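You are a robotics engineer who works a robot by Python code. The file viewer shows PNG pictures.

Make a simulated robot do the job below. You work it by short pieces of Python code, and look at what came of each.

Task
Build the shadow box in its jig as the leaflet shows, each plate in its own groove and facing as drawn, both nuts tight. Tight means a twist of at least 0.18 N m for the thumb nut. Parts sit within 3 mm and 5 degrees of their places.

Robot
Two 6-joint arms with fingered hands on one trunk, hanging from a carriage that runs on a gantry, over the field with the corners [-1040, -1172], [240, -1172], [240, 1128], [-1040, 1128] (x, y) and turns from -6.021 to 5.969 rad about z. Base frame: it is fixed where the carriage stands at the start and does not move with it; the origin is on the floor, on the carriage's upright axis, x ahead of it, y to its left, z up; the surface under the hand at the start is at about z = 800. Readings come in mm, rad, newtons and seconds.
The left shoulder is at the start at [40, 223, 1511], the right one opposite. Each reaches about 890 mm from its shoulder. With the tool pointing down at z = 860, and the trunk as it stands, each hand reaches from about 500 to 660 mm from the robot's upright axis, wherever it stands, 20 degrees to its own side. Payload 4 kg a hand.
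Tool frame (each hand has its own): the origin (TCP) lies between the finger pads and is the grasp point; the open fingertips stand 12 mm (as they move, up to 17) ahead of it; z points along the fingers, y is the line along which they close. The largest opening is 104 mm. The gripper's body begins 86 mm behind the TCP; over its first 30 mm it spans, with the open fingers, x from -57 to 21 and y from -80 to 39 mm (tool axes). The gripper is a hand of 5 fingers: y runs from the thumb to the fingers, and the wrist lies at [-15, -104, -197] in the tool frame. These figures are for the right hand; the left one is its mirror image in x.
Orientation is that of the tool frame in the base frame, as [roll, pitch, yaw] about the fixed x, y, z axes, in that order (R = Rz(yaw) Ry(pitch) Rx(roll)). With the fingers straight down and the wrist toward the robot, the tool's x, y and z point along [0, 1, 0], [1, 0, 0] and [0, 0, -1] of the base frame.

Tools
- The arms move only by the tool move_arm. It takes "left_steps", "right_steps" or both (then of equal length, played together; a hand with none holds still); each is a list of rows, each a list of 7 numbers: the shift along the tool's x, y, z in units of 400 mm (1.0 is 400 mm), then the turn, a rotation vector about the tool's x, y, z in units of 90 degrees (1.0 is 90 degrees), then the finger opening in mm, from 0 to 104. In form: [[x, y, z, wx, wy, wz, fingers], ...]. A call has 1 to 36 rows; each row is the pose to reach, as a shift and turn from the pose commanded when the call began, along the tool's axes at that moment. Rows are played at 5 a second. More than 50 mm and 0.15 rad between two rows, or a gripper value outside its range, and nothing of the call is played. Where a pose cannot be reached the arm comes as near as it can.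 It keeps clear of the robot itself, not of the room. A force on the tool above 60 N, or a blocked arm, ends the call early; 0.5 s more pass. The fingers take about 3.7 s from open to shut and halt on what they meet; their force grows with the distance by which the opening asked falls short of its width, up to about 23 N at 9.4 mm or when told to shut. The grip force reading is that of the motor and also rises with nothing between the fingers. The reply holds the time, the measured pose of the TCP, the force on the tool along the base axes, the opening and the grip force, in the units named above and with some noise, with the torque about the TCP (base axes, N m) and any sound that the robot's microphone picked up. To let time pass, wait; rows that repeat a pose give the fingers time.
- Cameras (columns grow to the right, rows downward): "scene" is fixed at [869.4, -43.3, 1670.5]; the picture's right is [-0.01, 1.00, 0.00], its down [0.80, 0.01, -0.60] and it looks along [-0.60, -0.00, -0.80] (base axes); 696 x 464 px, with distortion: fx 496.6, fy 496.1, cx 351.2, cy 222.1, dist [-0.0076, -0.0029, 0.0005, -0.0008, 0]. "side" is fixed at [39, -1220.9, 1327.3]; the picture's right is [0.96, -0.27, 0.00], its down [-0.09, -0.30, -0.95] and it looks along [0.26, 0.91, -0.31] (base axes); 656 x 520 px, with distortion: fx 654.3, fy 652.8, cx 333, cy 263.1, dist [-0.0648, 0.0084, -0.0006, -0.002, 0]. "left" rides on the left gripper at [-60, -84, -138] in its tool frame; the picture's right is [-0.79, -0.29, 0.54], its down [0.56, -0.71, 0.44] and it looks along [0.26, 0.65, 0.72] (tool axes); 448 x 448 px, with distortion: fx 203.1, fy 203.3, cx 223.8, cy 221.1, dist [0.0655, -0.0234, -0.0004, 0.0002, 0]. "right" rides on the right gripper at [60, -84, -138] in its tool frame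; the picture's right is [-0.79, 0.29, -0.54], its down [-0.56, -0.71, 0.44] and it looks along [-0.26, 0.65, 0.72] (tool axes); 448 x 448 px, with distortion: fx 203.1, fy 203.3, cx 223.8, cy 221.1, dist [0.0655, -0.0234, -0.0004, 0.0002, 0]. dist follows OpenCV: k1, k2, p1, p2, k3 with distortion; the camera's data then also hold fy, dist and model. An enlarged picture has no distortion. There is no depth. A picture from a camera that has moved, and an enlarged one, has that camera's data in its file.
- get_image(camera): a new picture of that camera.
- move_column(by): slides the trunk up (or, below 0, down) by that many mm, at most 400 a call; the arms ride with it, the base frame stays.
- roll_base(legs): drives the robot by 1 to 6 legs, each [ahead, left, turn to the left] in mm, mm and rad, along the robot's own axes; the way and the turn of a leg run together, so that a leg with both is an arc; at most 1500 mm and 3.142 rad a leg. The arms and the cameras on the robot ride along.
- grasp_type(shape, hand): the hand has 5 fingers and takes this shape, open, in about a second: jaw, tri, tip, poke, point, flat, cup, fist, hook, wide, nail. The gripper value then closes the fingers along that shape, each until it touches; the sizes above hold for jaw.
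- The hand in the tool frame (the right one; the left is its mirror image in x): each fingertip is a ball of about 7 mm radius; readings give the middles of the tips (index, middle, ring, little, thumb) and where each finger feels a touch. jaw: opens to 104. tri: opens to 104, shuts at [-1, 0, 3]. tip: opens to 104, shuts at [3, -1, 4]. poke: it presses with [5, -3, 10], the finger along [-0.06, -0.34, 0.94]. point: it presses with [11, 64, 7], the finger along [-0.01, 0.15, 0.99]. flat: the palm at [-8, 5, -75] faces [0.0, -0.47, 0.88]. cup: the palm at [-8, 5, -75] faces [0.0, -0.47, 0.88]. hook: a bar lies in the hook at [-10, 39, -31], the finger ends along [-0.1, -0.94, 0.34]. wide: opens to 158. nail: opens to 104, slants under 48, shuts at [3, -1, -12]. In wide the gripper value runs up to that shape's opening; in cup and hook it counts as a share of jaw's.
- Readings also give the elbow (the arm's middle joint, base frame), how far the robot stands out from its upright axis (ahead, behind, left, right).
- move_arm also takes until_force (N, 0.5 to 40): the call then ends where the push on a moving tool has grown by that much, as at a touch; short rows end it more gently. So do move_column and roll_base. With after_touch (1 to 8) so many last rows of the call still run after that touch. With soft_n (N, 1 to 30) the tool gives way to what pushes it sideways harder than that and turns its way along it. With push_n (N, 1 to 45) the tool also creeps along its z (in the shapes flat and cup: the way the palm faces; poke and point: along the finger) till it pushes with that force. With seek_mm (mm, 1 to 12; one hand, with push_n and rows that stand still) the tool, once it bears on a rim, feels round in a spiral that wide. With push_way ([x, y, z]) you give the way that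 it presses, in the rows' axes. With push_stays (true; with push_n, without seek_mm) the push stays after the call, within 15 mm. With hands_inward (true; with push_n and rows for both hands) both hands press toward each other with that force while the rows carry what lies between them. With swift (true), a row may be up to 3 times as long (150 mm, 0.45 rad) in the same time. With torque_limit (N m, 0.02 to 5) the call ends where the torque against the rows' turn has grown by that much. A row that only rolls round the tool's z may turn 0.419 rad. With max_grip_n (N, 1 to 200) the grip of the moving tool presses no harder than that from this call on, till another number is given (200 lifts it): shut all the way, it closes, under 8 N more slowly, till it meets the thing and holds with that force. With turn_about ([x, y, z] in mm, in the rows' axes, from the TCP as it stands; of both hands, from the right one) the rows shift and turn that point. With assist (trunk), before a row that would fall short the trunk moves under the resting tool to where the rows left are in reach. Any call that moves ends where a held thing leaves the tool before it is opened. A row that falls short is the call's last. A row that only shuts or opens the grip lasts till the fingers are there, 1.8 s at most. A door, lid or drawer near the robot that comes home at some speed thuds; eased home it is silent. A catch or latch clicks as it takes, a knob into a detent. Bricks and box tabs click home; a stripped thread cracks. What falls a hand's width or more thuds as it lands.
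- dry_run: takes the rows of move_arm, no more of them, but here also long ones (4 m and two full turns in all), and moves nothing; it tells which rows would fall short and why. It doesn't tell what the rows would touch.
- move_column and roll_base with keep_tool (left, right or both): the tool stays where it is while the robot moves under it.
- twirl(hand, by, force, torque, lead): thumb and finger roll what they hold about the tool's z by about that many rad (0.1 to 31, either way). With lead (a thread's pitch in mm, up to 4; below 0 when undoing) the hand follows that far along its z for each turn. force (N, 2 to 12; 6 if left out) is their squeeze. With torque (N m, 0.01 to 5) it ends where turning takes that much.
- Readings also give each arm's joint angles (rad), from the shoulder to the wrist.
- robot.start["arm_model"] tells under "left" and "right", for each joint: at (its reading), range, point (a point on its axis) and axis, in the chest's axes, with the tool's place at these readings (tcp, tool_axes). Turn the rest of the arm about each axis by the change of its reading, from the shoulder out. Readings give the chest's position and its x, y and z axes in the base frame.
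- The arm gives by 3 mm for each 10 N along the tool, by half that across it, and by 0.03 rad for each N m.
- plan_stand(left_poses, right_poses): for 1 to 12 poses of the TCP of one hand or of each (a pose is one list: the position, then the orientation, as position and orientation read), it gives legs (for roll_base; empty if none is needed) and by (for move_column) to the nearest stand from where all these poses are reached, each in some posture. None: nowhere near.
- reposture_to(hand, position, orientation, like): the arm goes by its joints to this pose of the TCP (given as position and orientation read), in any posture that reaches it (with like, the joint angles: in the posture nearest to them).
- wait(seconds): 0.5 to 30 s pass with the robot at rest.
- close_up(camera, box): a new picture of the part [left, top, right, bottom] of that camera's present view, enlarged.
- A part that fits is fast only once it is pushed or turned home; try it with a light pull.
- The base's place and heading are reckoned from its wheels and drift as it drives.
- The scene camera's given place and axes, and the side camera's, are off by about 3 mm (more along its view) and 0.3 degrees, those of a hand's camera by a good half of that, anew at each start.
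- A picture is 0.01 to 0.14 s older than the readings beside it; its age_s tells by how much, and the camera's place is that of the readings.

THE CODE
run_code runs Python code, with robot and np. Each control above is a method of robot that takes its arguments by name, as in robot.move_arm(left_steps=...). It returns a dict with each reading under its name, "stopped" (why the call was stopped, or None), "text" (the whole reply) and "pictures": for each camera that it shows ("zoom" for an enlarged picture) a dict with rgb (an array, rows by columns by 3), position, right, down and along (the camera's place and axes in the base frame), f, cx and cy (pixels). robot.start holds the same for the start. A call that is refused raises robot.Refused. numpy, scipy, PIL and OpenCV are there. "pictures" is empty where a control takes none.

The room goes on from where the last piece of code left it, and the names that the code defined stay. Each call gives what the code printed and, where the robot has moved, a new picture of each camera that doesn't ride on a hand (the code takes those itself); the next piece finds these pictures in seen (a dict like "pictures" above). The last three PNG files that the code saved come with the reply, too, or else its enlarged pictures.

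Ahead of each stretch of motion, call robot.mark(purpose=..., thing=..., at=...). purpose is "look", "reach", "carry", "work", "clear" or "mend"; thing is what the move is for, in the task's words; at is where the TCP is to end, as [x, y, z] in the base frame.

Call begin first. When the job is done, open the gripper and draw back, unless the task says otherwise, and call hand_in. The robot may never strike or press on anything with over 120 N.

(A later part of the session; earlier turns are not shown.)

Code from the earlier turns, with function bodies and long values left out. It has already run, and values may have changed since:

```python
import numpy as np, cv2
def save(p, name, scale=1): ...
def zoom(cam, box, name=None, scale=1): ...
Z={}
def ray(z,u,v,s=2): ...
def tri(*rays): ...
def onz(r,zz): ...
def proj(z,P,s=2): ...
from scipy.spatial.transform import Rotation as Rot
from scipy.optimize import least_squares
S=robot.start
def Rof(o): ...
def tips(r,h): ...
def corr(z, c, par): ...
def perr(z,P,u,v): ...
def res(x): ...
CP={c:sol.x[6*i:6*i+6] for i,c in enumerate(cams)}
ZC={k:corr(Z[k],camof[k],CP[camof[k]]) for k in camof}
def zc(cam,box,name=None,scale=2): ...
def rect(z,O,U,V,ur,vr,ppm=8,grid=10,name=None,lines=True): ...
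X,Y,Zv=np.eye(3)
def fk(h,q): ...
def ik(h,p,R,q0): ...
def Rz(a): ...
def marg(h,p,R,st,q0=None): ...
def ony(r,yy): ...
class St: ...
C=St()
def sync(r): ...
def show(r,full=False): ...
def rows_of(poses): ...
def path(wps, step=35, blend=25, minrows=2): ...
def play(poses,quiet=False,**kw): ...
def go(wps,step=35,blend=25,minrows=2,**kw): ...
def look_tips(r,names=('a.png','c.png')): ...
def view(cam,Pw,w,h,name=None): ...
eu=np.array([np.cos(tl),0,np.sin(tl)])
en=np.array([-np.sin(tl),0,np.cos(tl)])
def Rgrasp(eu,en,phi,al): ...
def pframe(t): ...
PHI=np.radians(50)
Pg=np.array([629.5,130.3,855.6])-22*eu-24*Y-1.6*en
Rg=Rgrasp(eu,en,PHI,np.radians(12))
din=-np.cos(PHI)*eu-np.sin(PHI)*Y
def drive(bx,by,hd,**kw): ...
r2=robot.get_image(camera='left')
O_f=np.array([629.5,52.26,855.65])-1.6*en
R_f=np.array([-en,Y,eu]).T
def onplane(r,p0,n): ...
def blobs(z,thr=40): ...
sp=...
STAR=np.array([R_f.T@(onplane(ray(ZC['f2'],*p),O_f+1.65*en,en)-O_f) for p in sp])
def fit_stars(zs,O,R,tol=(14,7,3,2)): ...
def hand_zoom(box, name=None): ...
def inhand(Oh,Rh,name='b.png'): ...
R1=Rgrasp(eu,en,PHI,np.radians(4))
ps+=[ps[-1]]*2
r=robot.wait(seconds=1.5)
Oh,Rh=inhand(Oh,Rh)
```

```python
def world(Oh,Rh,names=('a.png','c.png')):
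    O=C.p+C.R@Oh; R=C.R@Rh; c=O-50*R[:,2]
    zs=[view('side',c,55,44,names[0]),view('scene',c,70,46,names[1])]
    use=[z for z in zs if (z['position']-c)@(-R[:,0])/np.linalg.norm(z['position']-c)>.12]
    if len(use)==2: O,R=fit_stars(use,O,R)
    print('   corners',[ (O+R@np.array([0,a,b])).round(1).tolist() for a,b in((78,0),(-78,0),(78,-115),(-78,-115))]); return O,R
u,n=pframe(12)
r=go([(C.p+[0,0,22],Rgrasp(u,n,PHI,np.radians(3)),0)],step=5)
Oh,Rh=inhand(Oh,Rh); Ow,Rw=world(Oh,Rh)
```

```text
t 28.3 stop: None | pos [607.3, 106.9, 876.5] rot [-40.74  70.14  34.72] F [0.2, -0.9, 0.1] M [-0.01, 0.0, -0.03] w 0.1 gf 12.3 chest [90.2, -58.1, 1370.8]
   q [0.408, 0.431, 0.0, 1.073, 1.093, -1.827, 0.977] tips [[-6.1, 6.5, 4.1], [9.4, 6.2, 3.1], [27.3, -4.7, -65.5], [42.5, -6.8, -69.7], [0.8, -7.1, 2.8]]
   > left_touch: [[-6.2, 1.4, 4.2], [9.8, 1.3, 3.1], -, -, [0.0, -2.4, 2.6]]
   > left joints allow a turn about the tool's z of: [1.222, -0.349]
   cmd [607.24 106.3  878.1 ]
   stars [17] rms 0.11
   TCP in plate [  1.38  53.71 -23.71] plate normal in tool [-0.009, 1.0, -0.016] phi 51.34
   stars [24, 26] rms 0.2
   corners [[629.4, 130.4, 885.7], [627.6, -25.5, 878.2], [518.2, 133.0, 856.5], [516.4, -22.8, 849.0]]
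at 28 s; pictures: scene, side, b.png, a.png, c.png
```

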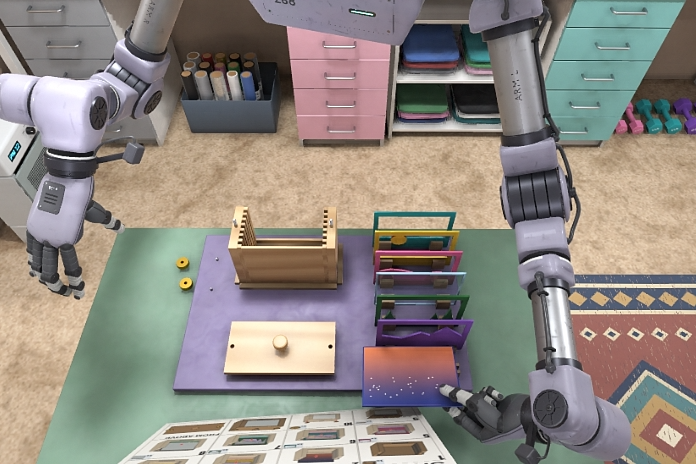

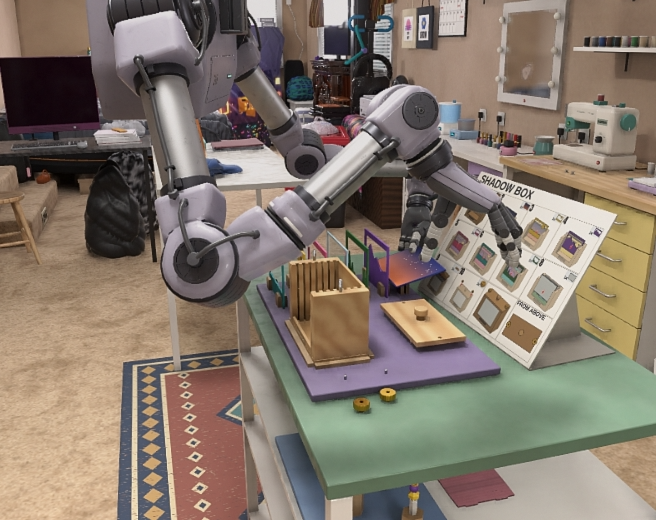

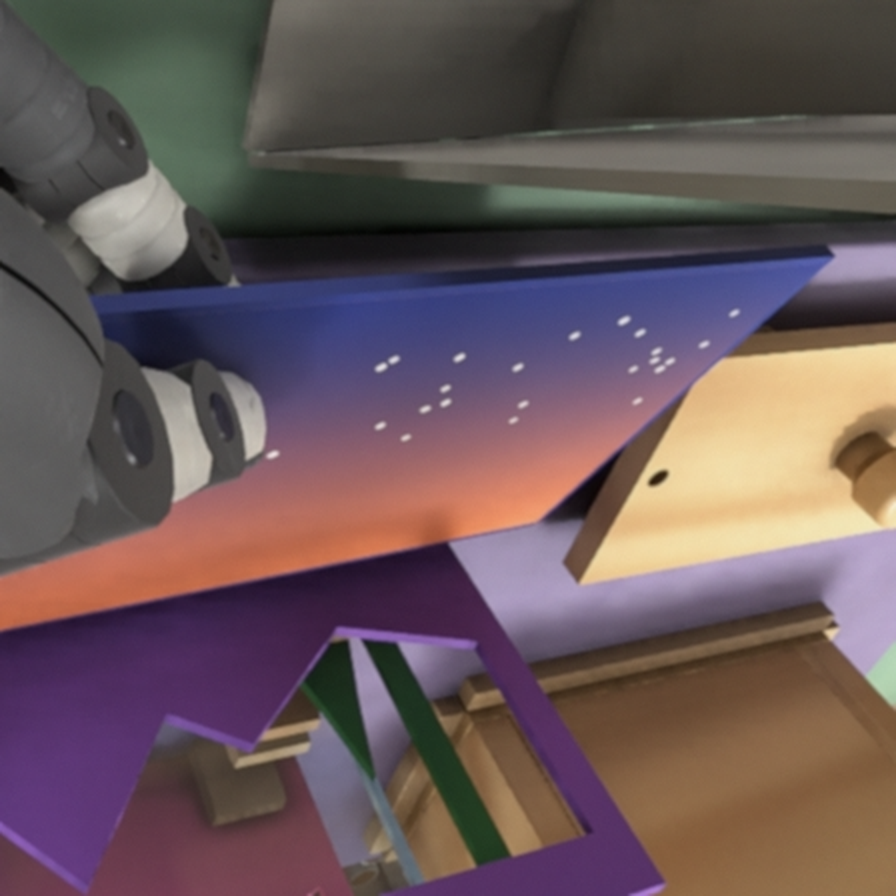

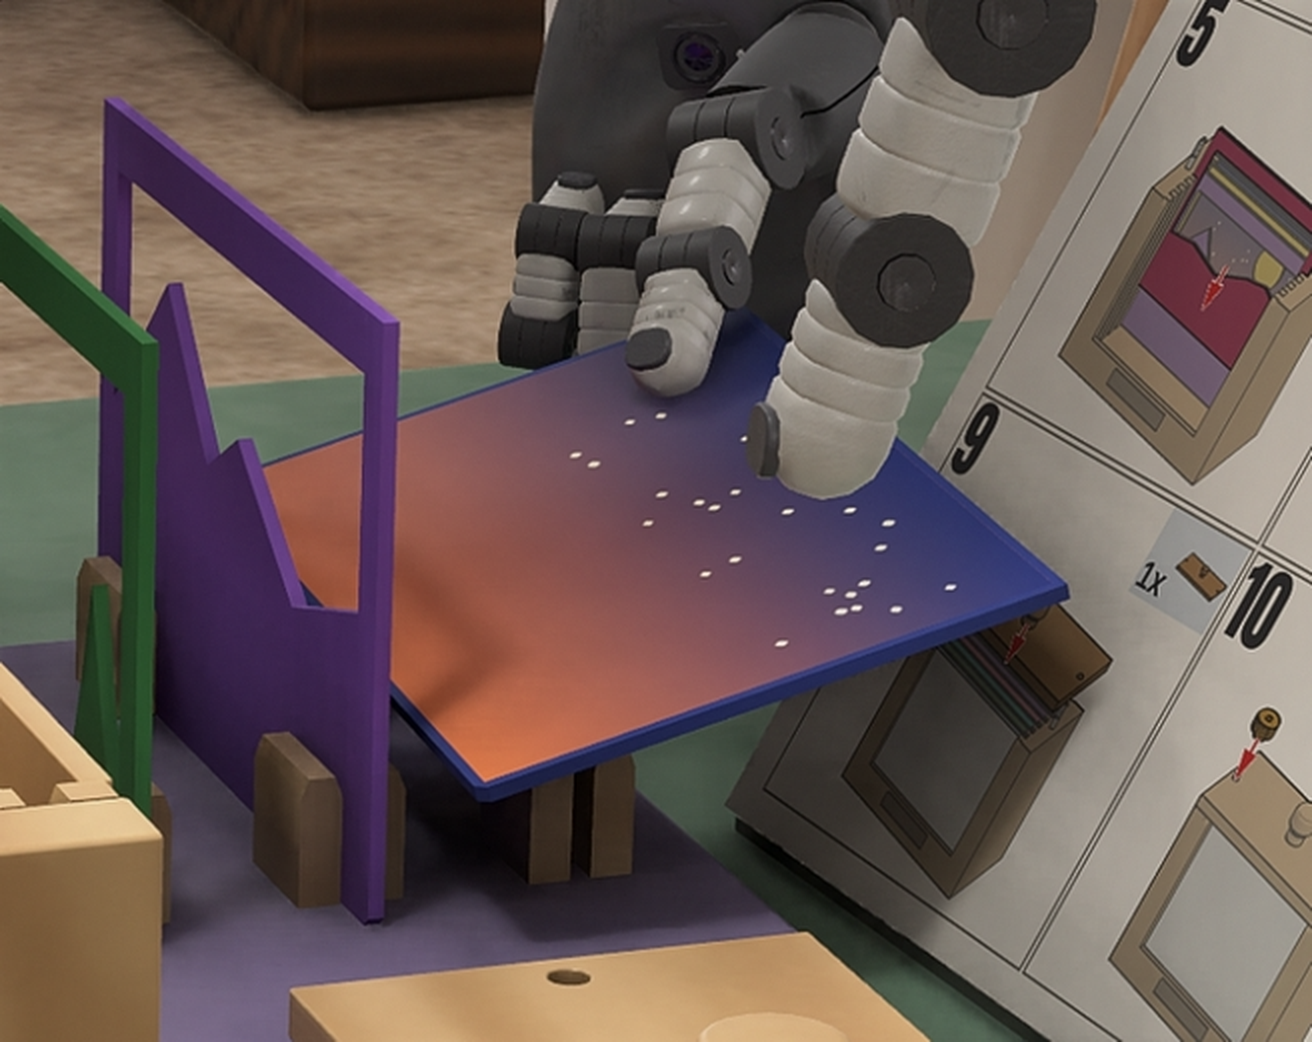

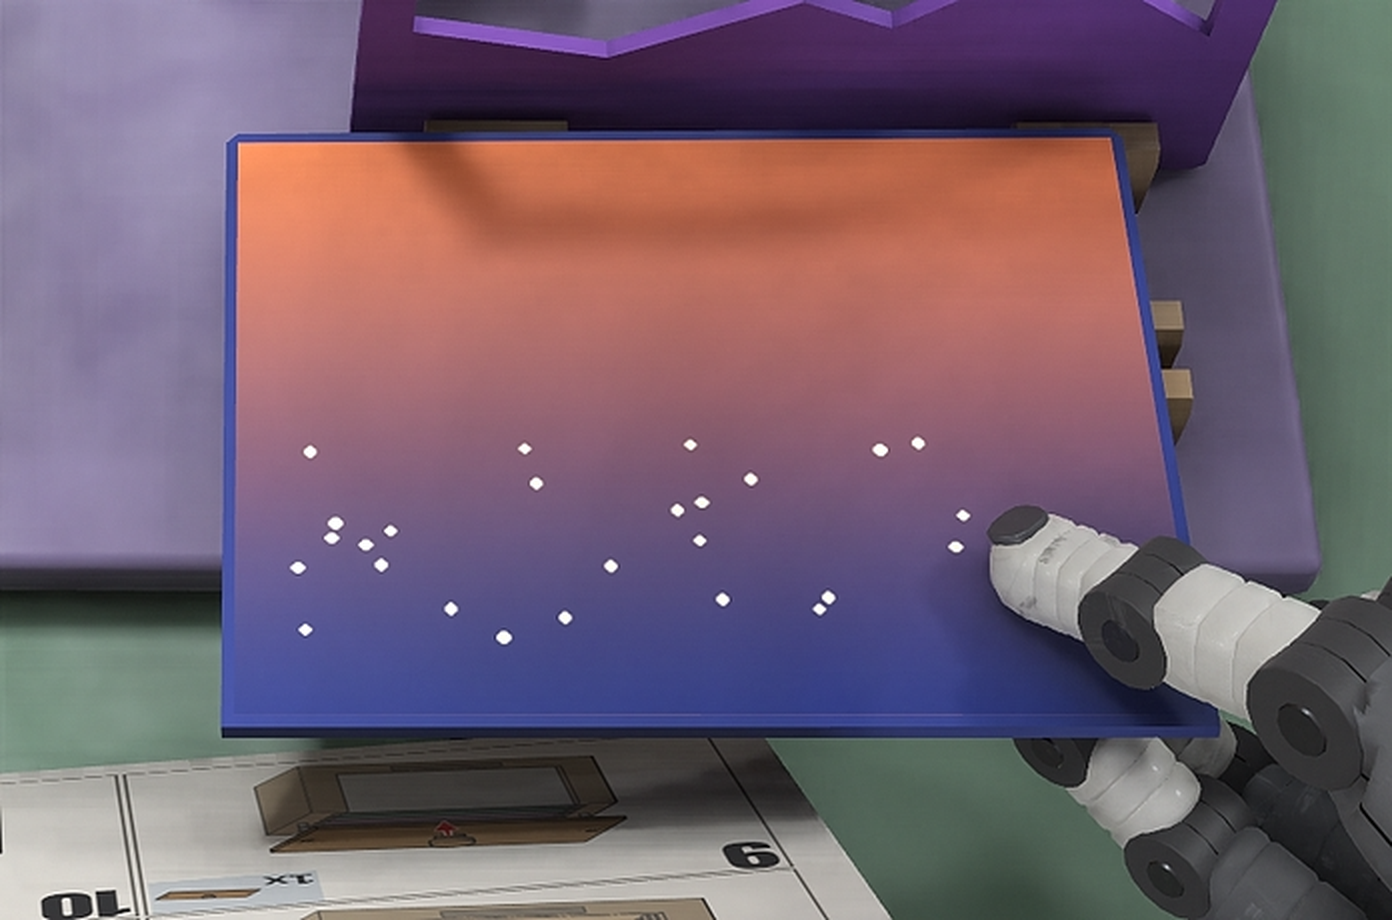

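```python
r=robot.wait(seconds=1.0); show(r)
Oh,Rh=inhand(Oh,Rh)
```

```text
t 29.3 stop: None | pos [607.2, 106.8, 876.5] rot [-40.88  70.14  34.76] F [-0.7, -0.8, -0.7] M [-0.02, 0.02, -0.02] w 0.1 gf 12.2 chest [90.1, -58.2, 1370.8]
   q [0.408, 0.431, 0.0, 1.072, 1.093, -1.827, 0.977] tips [[-6.1, 6.5, 4.1], [9.4, 6.2, 3.1], [27.3, -4.7, -65.5], [42.5, -6.8, -69.7], [0.8, -7.1, 2.8]]
   > left_mean force: [-0.02, -0.11, -0.12]
   > left_touch: [[-6.5, 0.9, 4.5], [9.6, 0.9, 3.0], -, -, [0.5, -2.4, 2.1]]
   > right_mean force: [-0.05, 0.11, 0.1]
   stars [19] rms 0.12
   TCP in plate [  1.35  53.75 -23.69] plate normal in tool [-0.009, 1.0, -0.015] phi 51.35
at 29 s; pictures: scene, side, b.png
```

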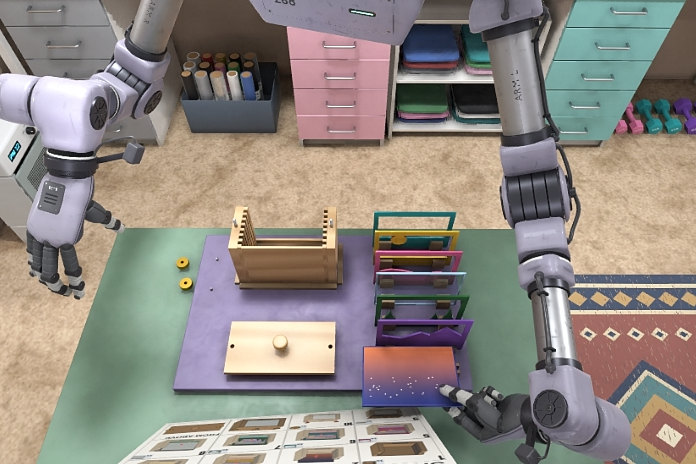

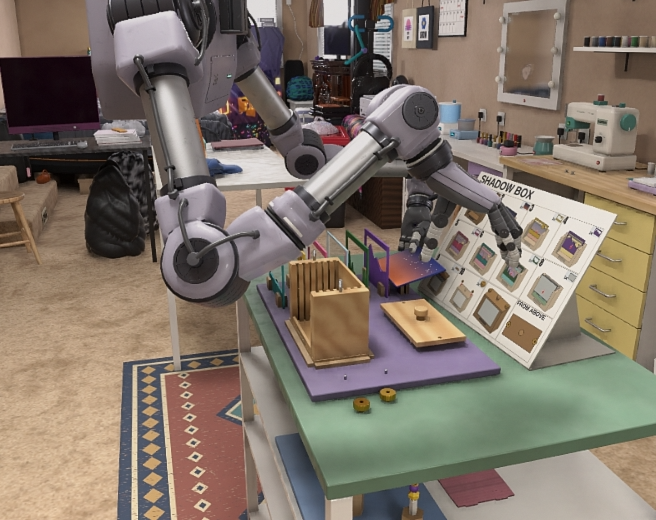

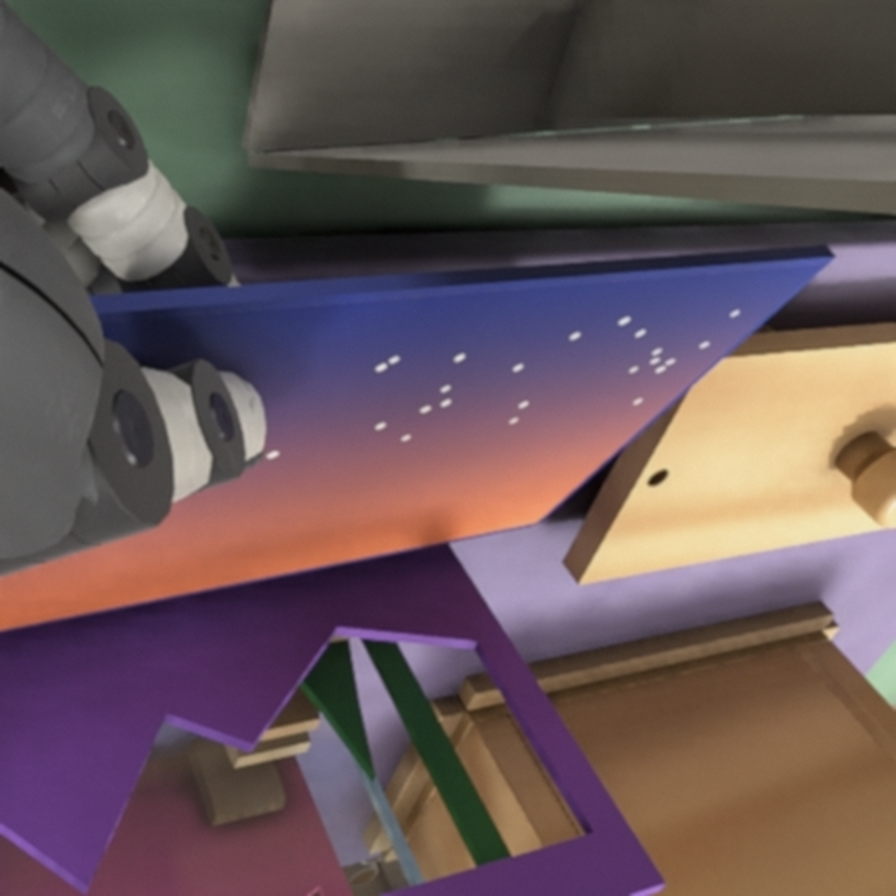

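```python
HP=115.
def tool_for(O,R): Rt=R@Rh.T; return np.array(O,float)-Rt@Oh,Rt
def plate_at(bot,t):
    u,n=pframe(t); R=np.array([-n,Y,u]).T; return tool_for(np.array(bot,float)+HP*u,R)
w=[(*plate_at([526,62,852],35),0),(*plate_at([536,69,850],55),0)]
r=go(w,step=12,blend=10)
Oh,Rh=inhand(Oh,Rh); Ow,Rw=world(Oh,Rh)
```

```text
t 31.3 stop: None | pos [587.8, 122.9, 925.2] rot [-49.56  33.36  15.76] F [0.0, 0.9, 0.2] M [0.02, -0.02, 0.01] w 0.0 gf 11.6 chest [90.1, -58.1, 1370.8]
   q [-0.138, 0.731, 0.0, 1.831, 1.262, -1.143, 0.923] tips [[-6.1, 6.5, 4.1], [9.4, 6.2, 3.1], [27.3, -4.7, -65.5], [42.5, -6.8, -69.7], [-0.1, -7.6, 2.8]]
   > left_touch: [[-5.9, 1.0, 4.3], [10.4, 0.5, 2.9], -, -, [0.5, -1.9, 2.8]]
   > left joints allow a turn about the tool's z of: [1.92, -1.047]
   cmd [589.48 122.75 924.02]
   stars [19] rms 0.14
   TCP in plate [  1.24  53.88 -23.7 ] plate normal in tool [-0.008, 1.0, 0.0] phi 51.94
   stars [23, 25] rms 0.39
   corners [[602.2, 147.0, 943.9], [600.2, -9.0, 943.1], [535.7, 148.3, 850.0], [533.7, -7.7, 849.3]]
at 31 s; pictures: scene, side, b.png, a.png, c.png
```

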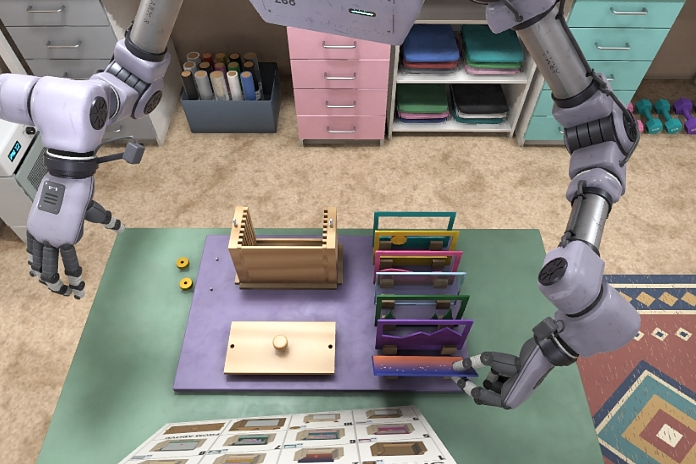

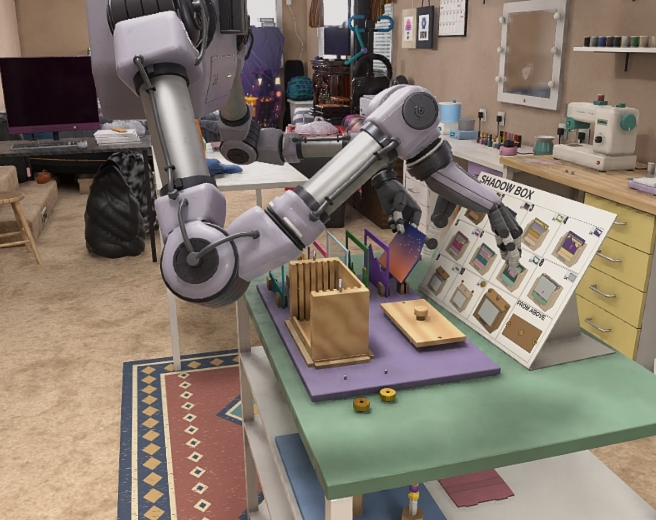

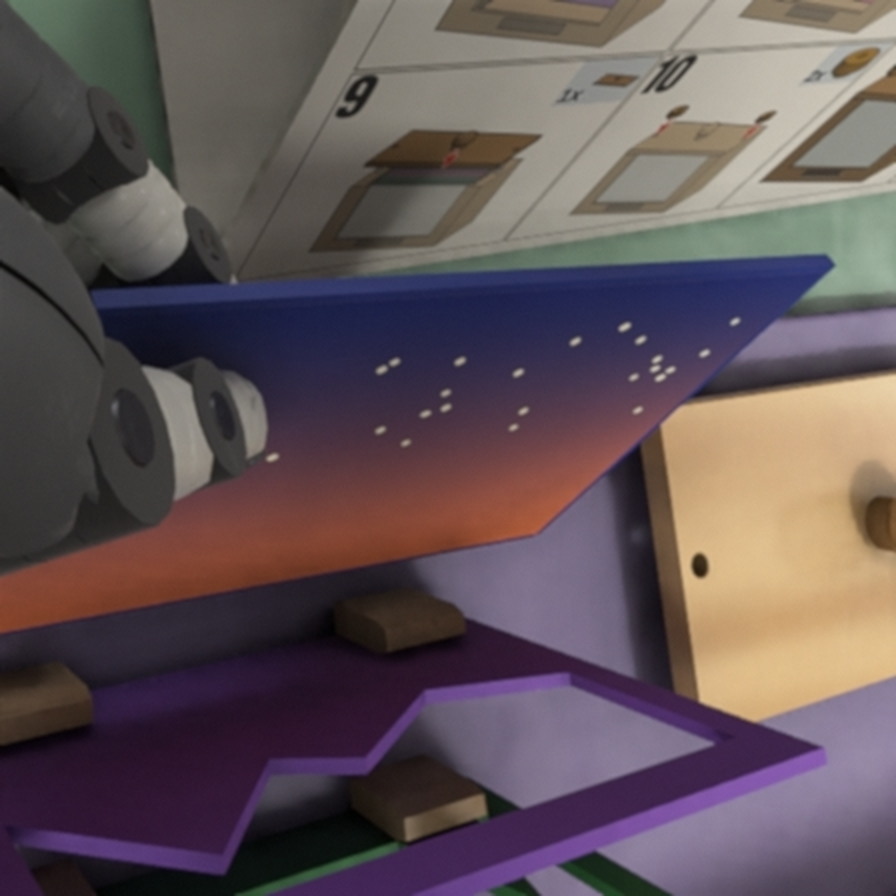

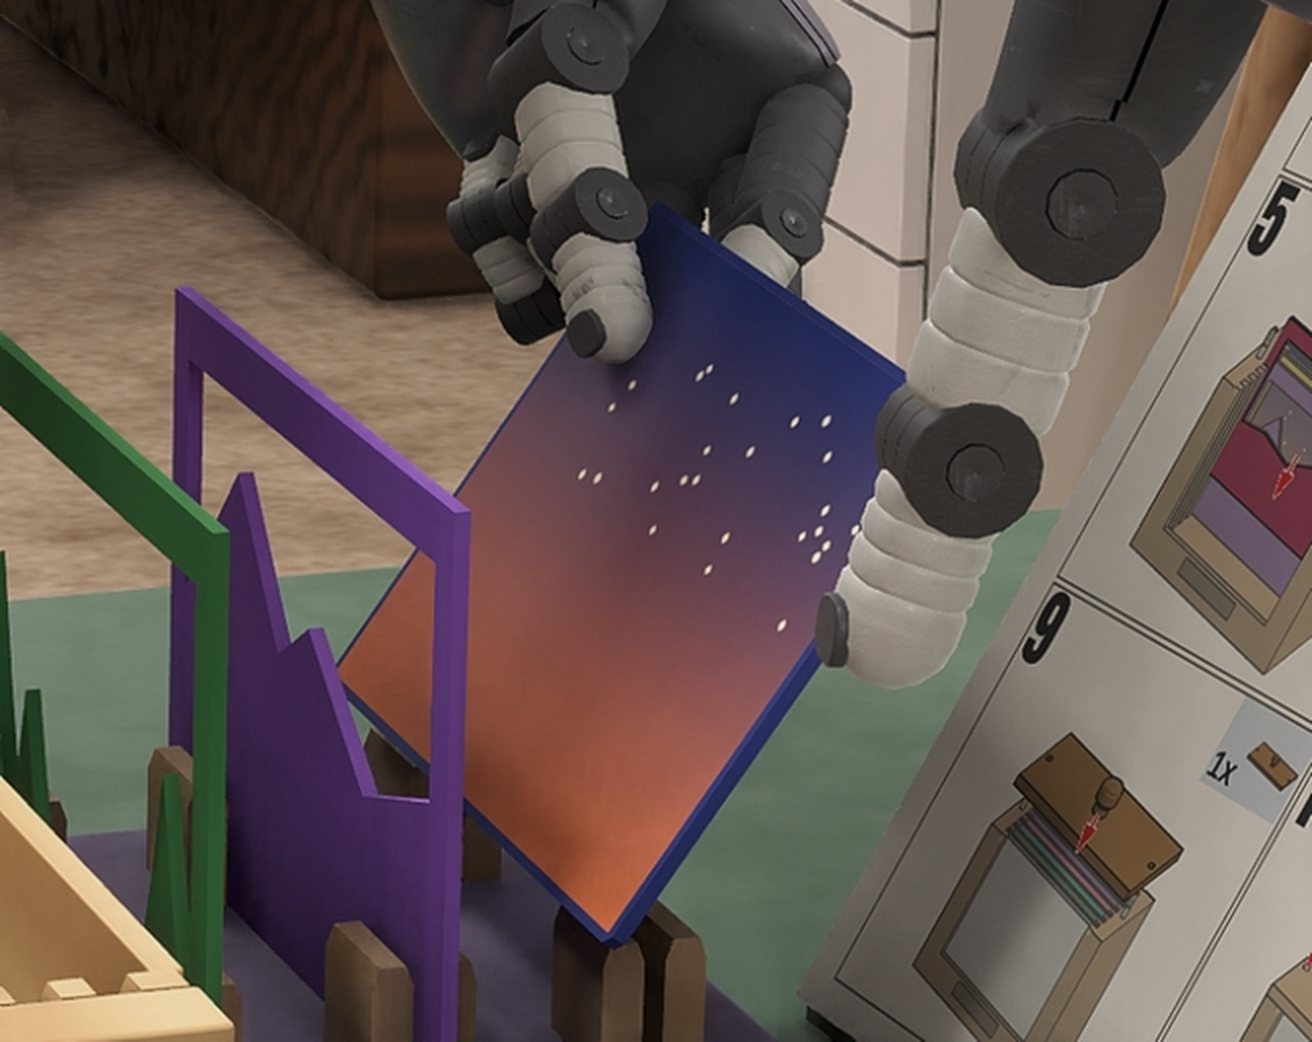

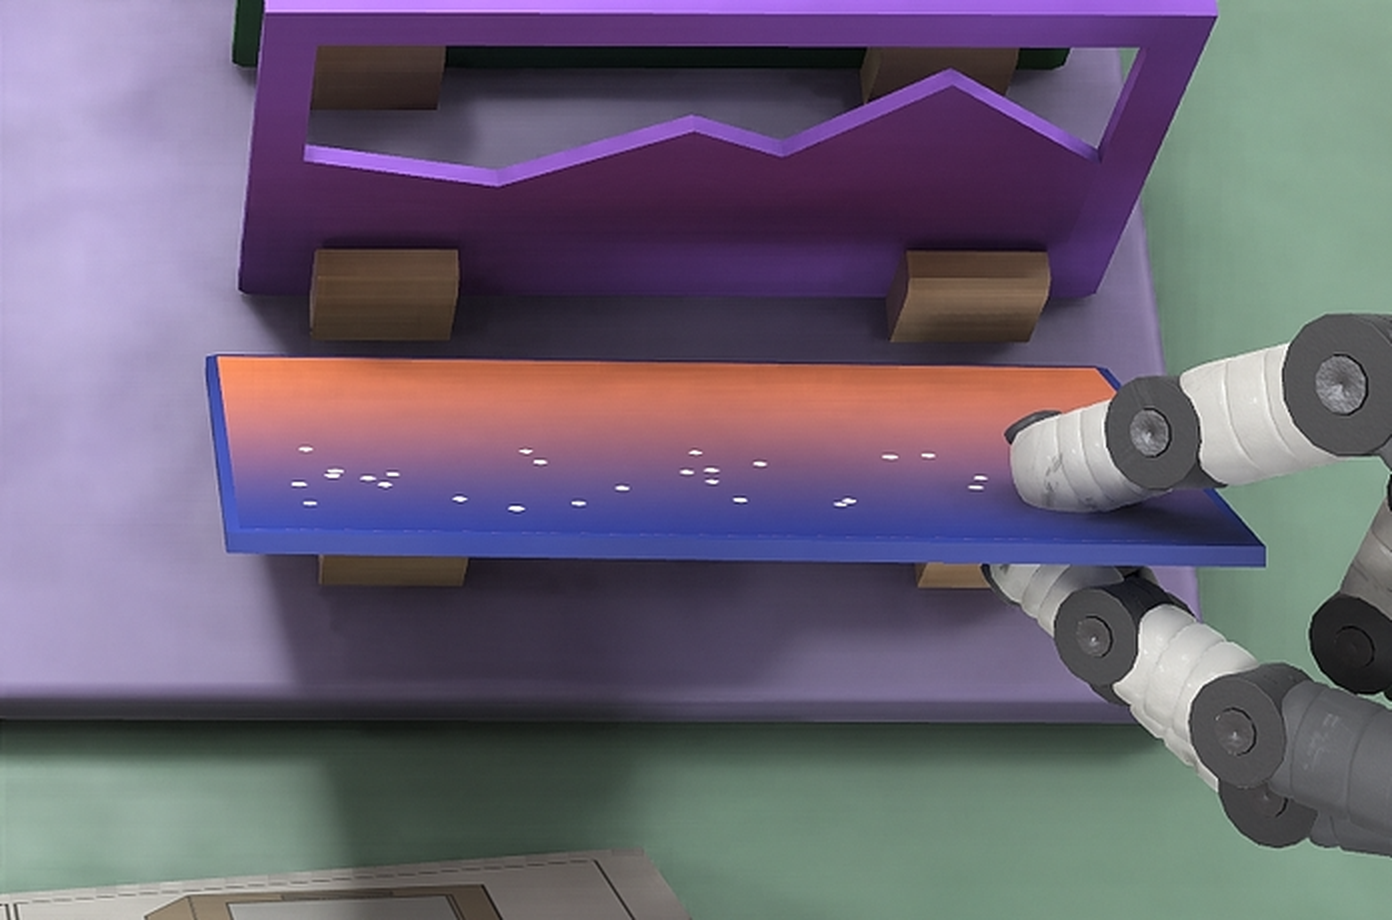

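```python
MAIN=(-92,-405,0,0)
q=np.array([0,.5,0,1.8,1,-.8,.5])
for O in [(340,-160,1110),(361.1,-167.8,1085),(361.1,-167.8,1060),(361.1,-167.8,1020),(361.1,-167.8,985)]:
    p,R=tool_for(O,np.eye(3)); m,q=marg('left',p,R,MAIN,q); print(p,round(m,2),q)
pt,Rt=tool_for([585,55,975],Rz(-.2))
ps=path([(pt,Rt,0)],step=14); q=np.array(r['left_joint angles'])
for p,R,g in ps:
    m,q=marg('left',p,R,(90,-58,-.3,-140),q); O=p+R@Oh; Rp=R@Rh
    print(p,round(m,2),q,[(O+Rp@np.array([0,a,b])).round().tolist() for a,b in((78,0),(78,-115),(-78,-115))])
```

```text
[ 341.24 -106.12 1086.3 ] 0.63 [-0.23  0.78  0.    1.88  1.53 -0.76  0.19]
[ 362.34 -113.92 1061.3 ] 0.75 [-0.13  0.65  0.    1.76  1.47 -0.85  0.13]
[ 362.34 -113.92 1036.3 ] 0.83 [-0.11  0.6   0.    1.68  1.48 -0.87  0.04]
[ 362.34 -113.92  996.3 ] 0.94 [-0.07  0.54  0.    1.54  1.51 -0.88 -0.1 ]
[ 362.34 -113.92  961.3 ] 0.89 [-0.02  0.49  0.    1.39  1.54 -0.9  -0.24]
[589.98 121.73 925.86] 0.68 [-0.14  0.73  0.    1.83  1.26 -1.12  0.89] [[603.0, 146.0, 946.0], [540.0, 147.0, 850.0], [535.0, -9.0, 850.0]]
[591.06 119.54 929.79] 0.65 [-0.17  0.74  0.    1.86  1.27 -1.04  0.82] [[602.0, 143.0, 951.0], [548.0, 145.0, 850.0], [540.0, -10.0, 851.0]]
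[592.49 116.62 935.04] 0.63 [-0.21  0.76  0.    1.89  1.29 -0.94  0.73] [[602.0, 140.0, 957.0], [560.0, 143.0, 850.0], [547.0, -13.0, 852.0]]
[593.92 113.69 940.29] 0.6 [-0.24  0.78  0.    1.91  1.31 -0.84  0.62] [[602.0, 137.0, 963.0], [573.0, 139.0, 852.0], [554.0, -15.0, 854.0]]
[595.35 110.77 945.53] 0.59 [-0.27  0.79  0.    1.92  1.36 -0.74  0.5 ] [[601.0, 134.0, 969.0], [586.0, 136.0, 855.0], [561.0, -18.0, 856.0]]
[596.42 108.58 949.47] 0.58 [-0.28  0.8   0.    1.93  1.41 -0.67  0.39] [[601.0, 132.0, 973.0], [596.0, 133.0, 858.0], [567.0, -20.0, 859.0]]
[596.92 107.56 951.3 ] 0.58 [-0.29  0.81  0.    1.93  1.44 -0.65  0.33] [[600.0, 131.0, 975.0], [600.0, 131.0, 860.0], [570.0, -21.0, 860.0]]
at 31 s; pictures: none, as the robot has not moved
```

```python
r=play(ps)
Oh,Rh=inhand(Oh,Rh)
robot.mark(purpose='carry',thing='sky plate',at=[362.3,-113.9,965])
r=robot.move_column(by=140); show(r); sync(r)
Oh,Rh=inhand(Oh,Rh); Ow,Rw=world(Oh,Rh)
assert 'left_touch' in r and abs((Rh.T@(-Oh))[2]+23.7)<1.5
r=drive(-92,-405,0)
Oh,Rh=inhand(Oh,Rh); Ow,Rw=world(Oh,Rh)
```

```text
t 33.2 stop: None | pos [594.9, 108.4, 951.3] rot [-51.52   5.56 -10.24] F [0.1, 0.1, 0.0] M [0.04, 0.02, 0.02] w 0.0 gf 11.8 chest [90.1, -58.2, 1370.8]
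   q [-0.302, 0.813, 0.0, 1.936, 1.44, -0.635, 0.333] tips [[-6.1, 6.5, 4.1], [9.4, 6.2, 3.1], [27.3, -4.7, -65.5], [42.5, -6.8, -69.7], [-0.1, -7.6, 2.8]]
   > left_touch: [[-6.4, 1.5, 4.5], [9.5, 0.8, 2.4], -, -, [-0.1, -1.6, 3.4]]
   > left joints allow a turn about the tool's z of: [1.92, -1.571]
   cmd [596.92 107.56 951.3 ]
   stars [21] rms 0.13
   TCP in plate [  1.17  53.88 -23.7 ] plate normal in tool [-0.008, 1.0, 0.031] phi 52.29
t 35.5 stop: None | pos [594.7, 108.4, 1089.9] rot [-51.57   5.62 -10.18] F [0.0, 0.9, -1.3] M [-0.04, -0.01, -0.01] w 0.0 gf 11.6 chest [89.5, -57.9, 1511.9]
   q [-0.3, 0.812, 0.0, 1.934, 1.442, -0.637, 0.332] tips [[-6.1, 6.5, 4.1], [9.4, 6.2, 3.1], [27.3, -4.7, -65.5], [42.5, -6.8, -69.7], [-0.1, -7.6, 2.8]]
   > left_touch: [[-5.3, 1.1, 4.3], [9.9, 0.9, 2.8], -, -, [-0.4, -1.9, 3.1]]
   stars [19] rms 0.15
   TCP in plate [  1.14  53.96 -23.69] plate normal in tool [-0.008, 0.999, 0.033] phi 52.26
   corners [[599.5, 131.8, 1113.8], [564.5, -20.2, 1112.6], [597.0, 133.2, 998.8], [561.9, -18.8, 997.7]]
t 38.0 stop: None | pos [342.6, -95.9, 1090.6] rot [-51.78  -2.07   5.66] F [-0.1, -0.5, -0.1] M [0.02, 0.0, 0.01] w 0.0 gf 12.0 chest [-91.7, -404.0, 1511.3]
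   q [-0.302, 0.813, 0.0, 1.934, 1.44, -0.635, 0.333] tips [[-6.1, 6.5, 4.1], [9.4, 6.2, 3.1], [27.3, -4.7, -65.5], [42.5, -6.8, -69.7], [-0.1, -7.6, 2.8]]
   > left_touch: [[-5.7, 1.1, 4.2], [10.2, 0.6, 2.8], -, -, [-0.1, -2.1, 2.3]]
   base [ -91.7 -404.    -0. ] [-87.0, -406.2, -0.003] right [372.1, -645.0, 1186.2]
   stars [17] rms 0.14
   TCP in plate [  1.13  53.95 -23.69] plate normal in tool [-0.007, 0.999, 0.036] phi 52.29
   corners [[340.5, -72.1, 1114.5], [351.1, -227.8, 1113.3], [337.4, -71.5, 999.5], [348.0, -227.1, 998.3]]
at 38 s; pictures: scene, side, b.png, a.png, c.png
```

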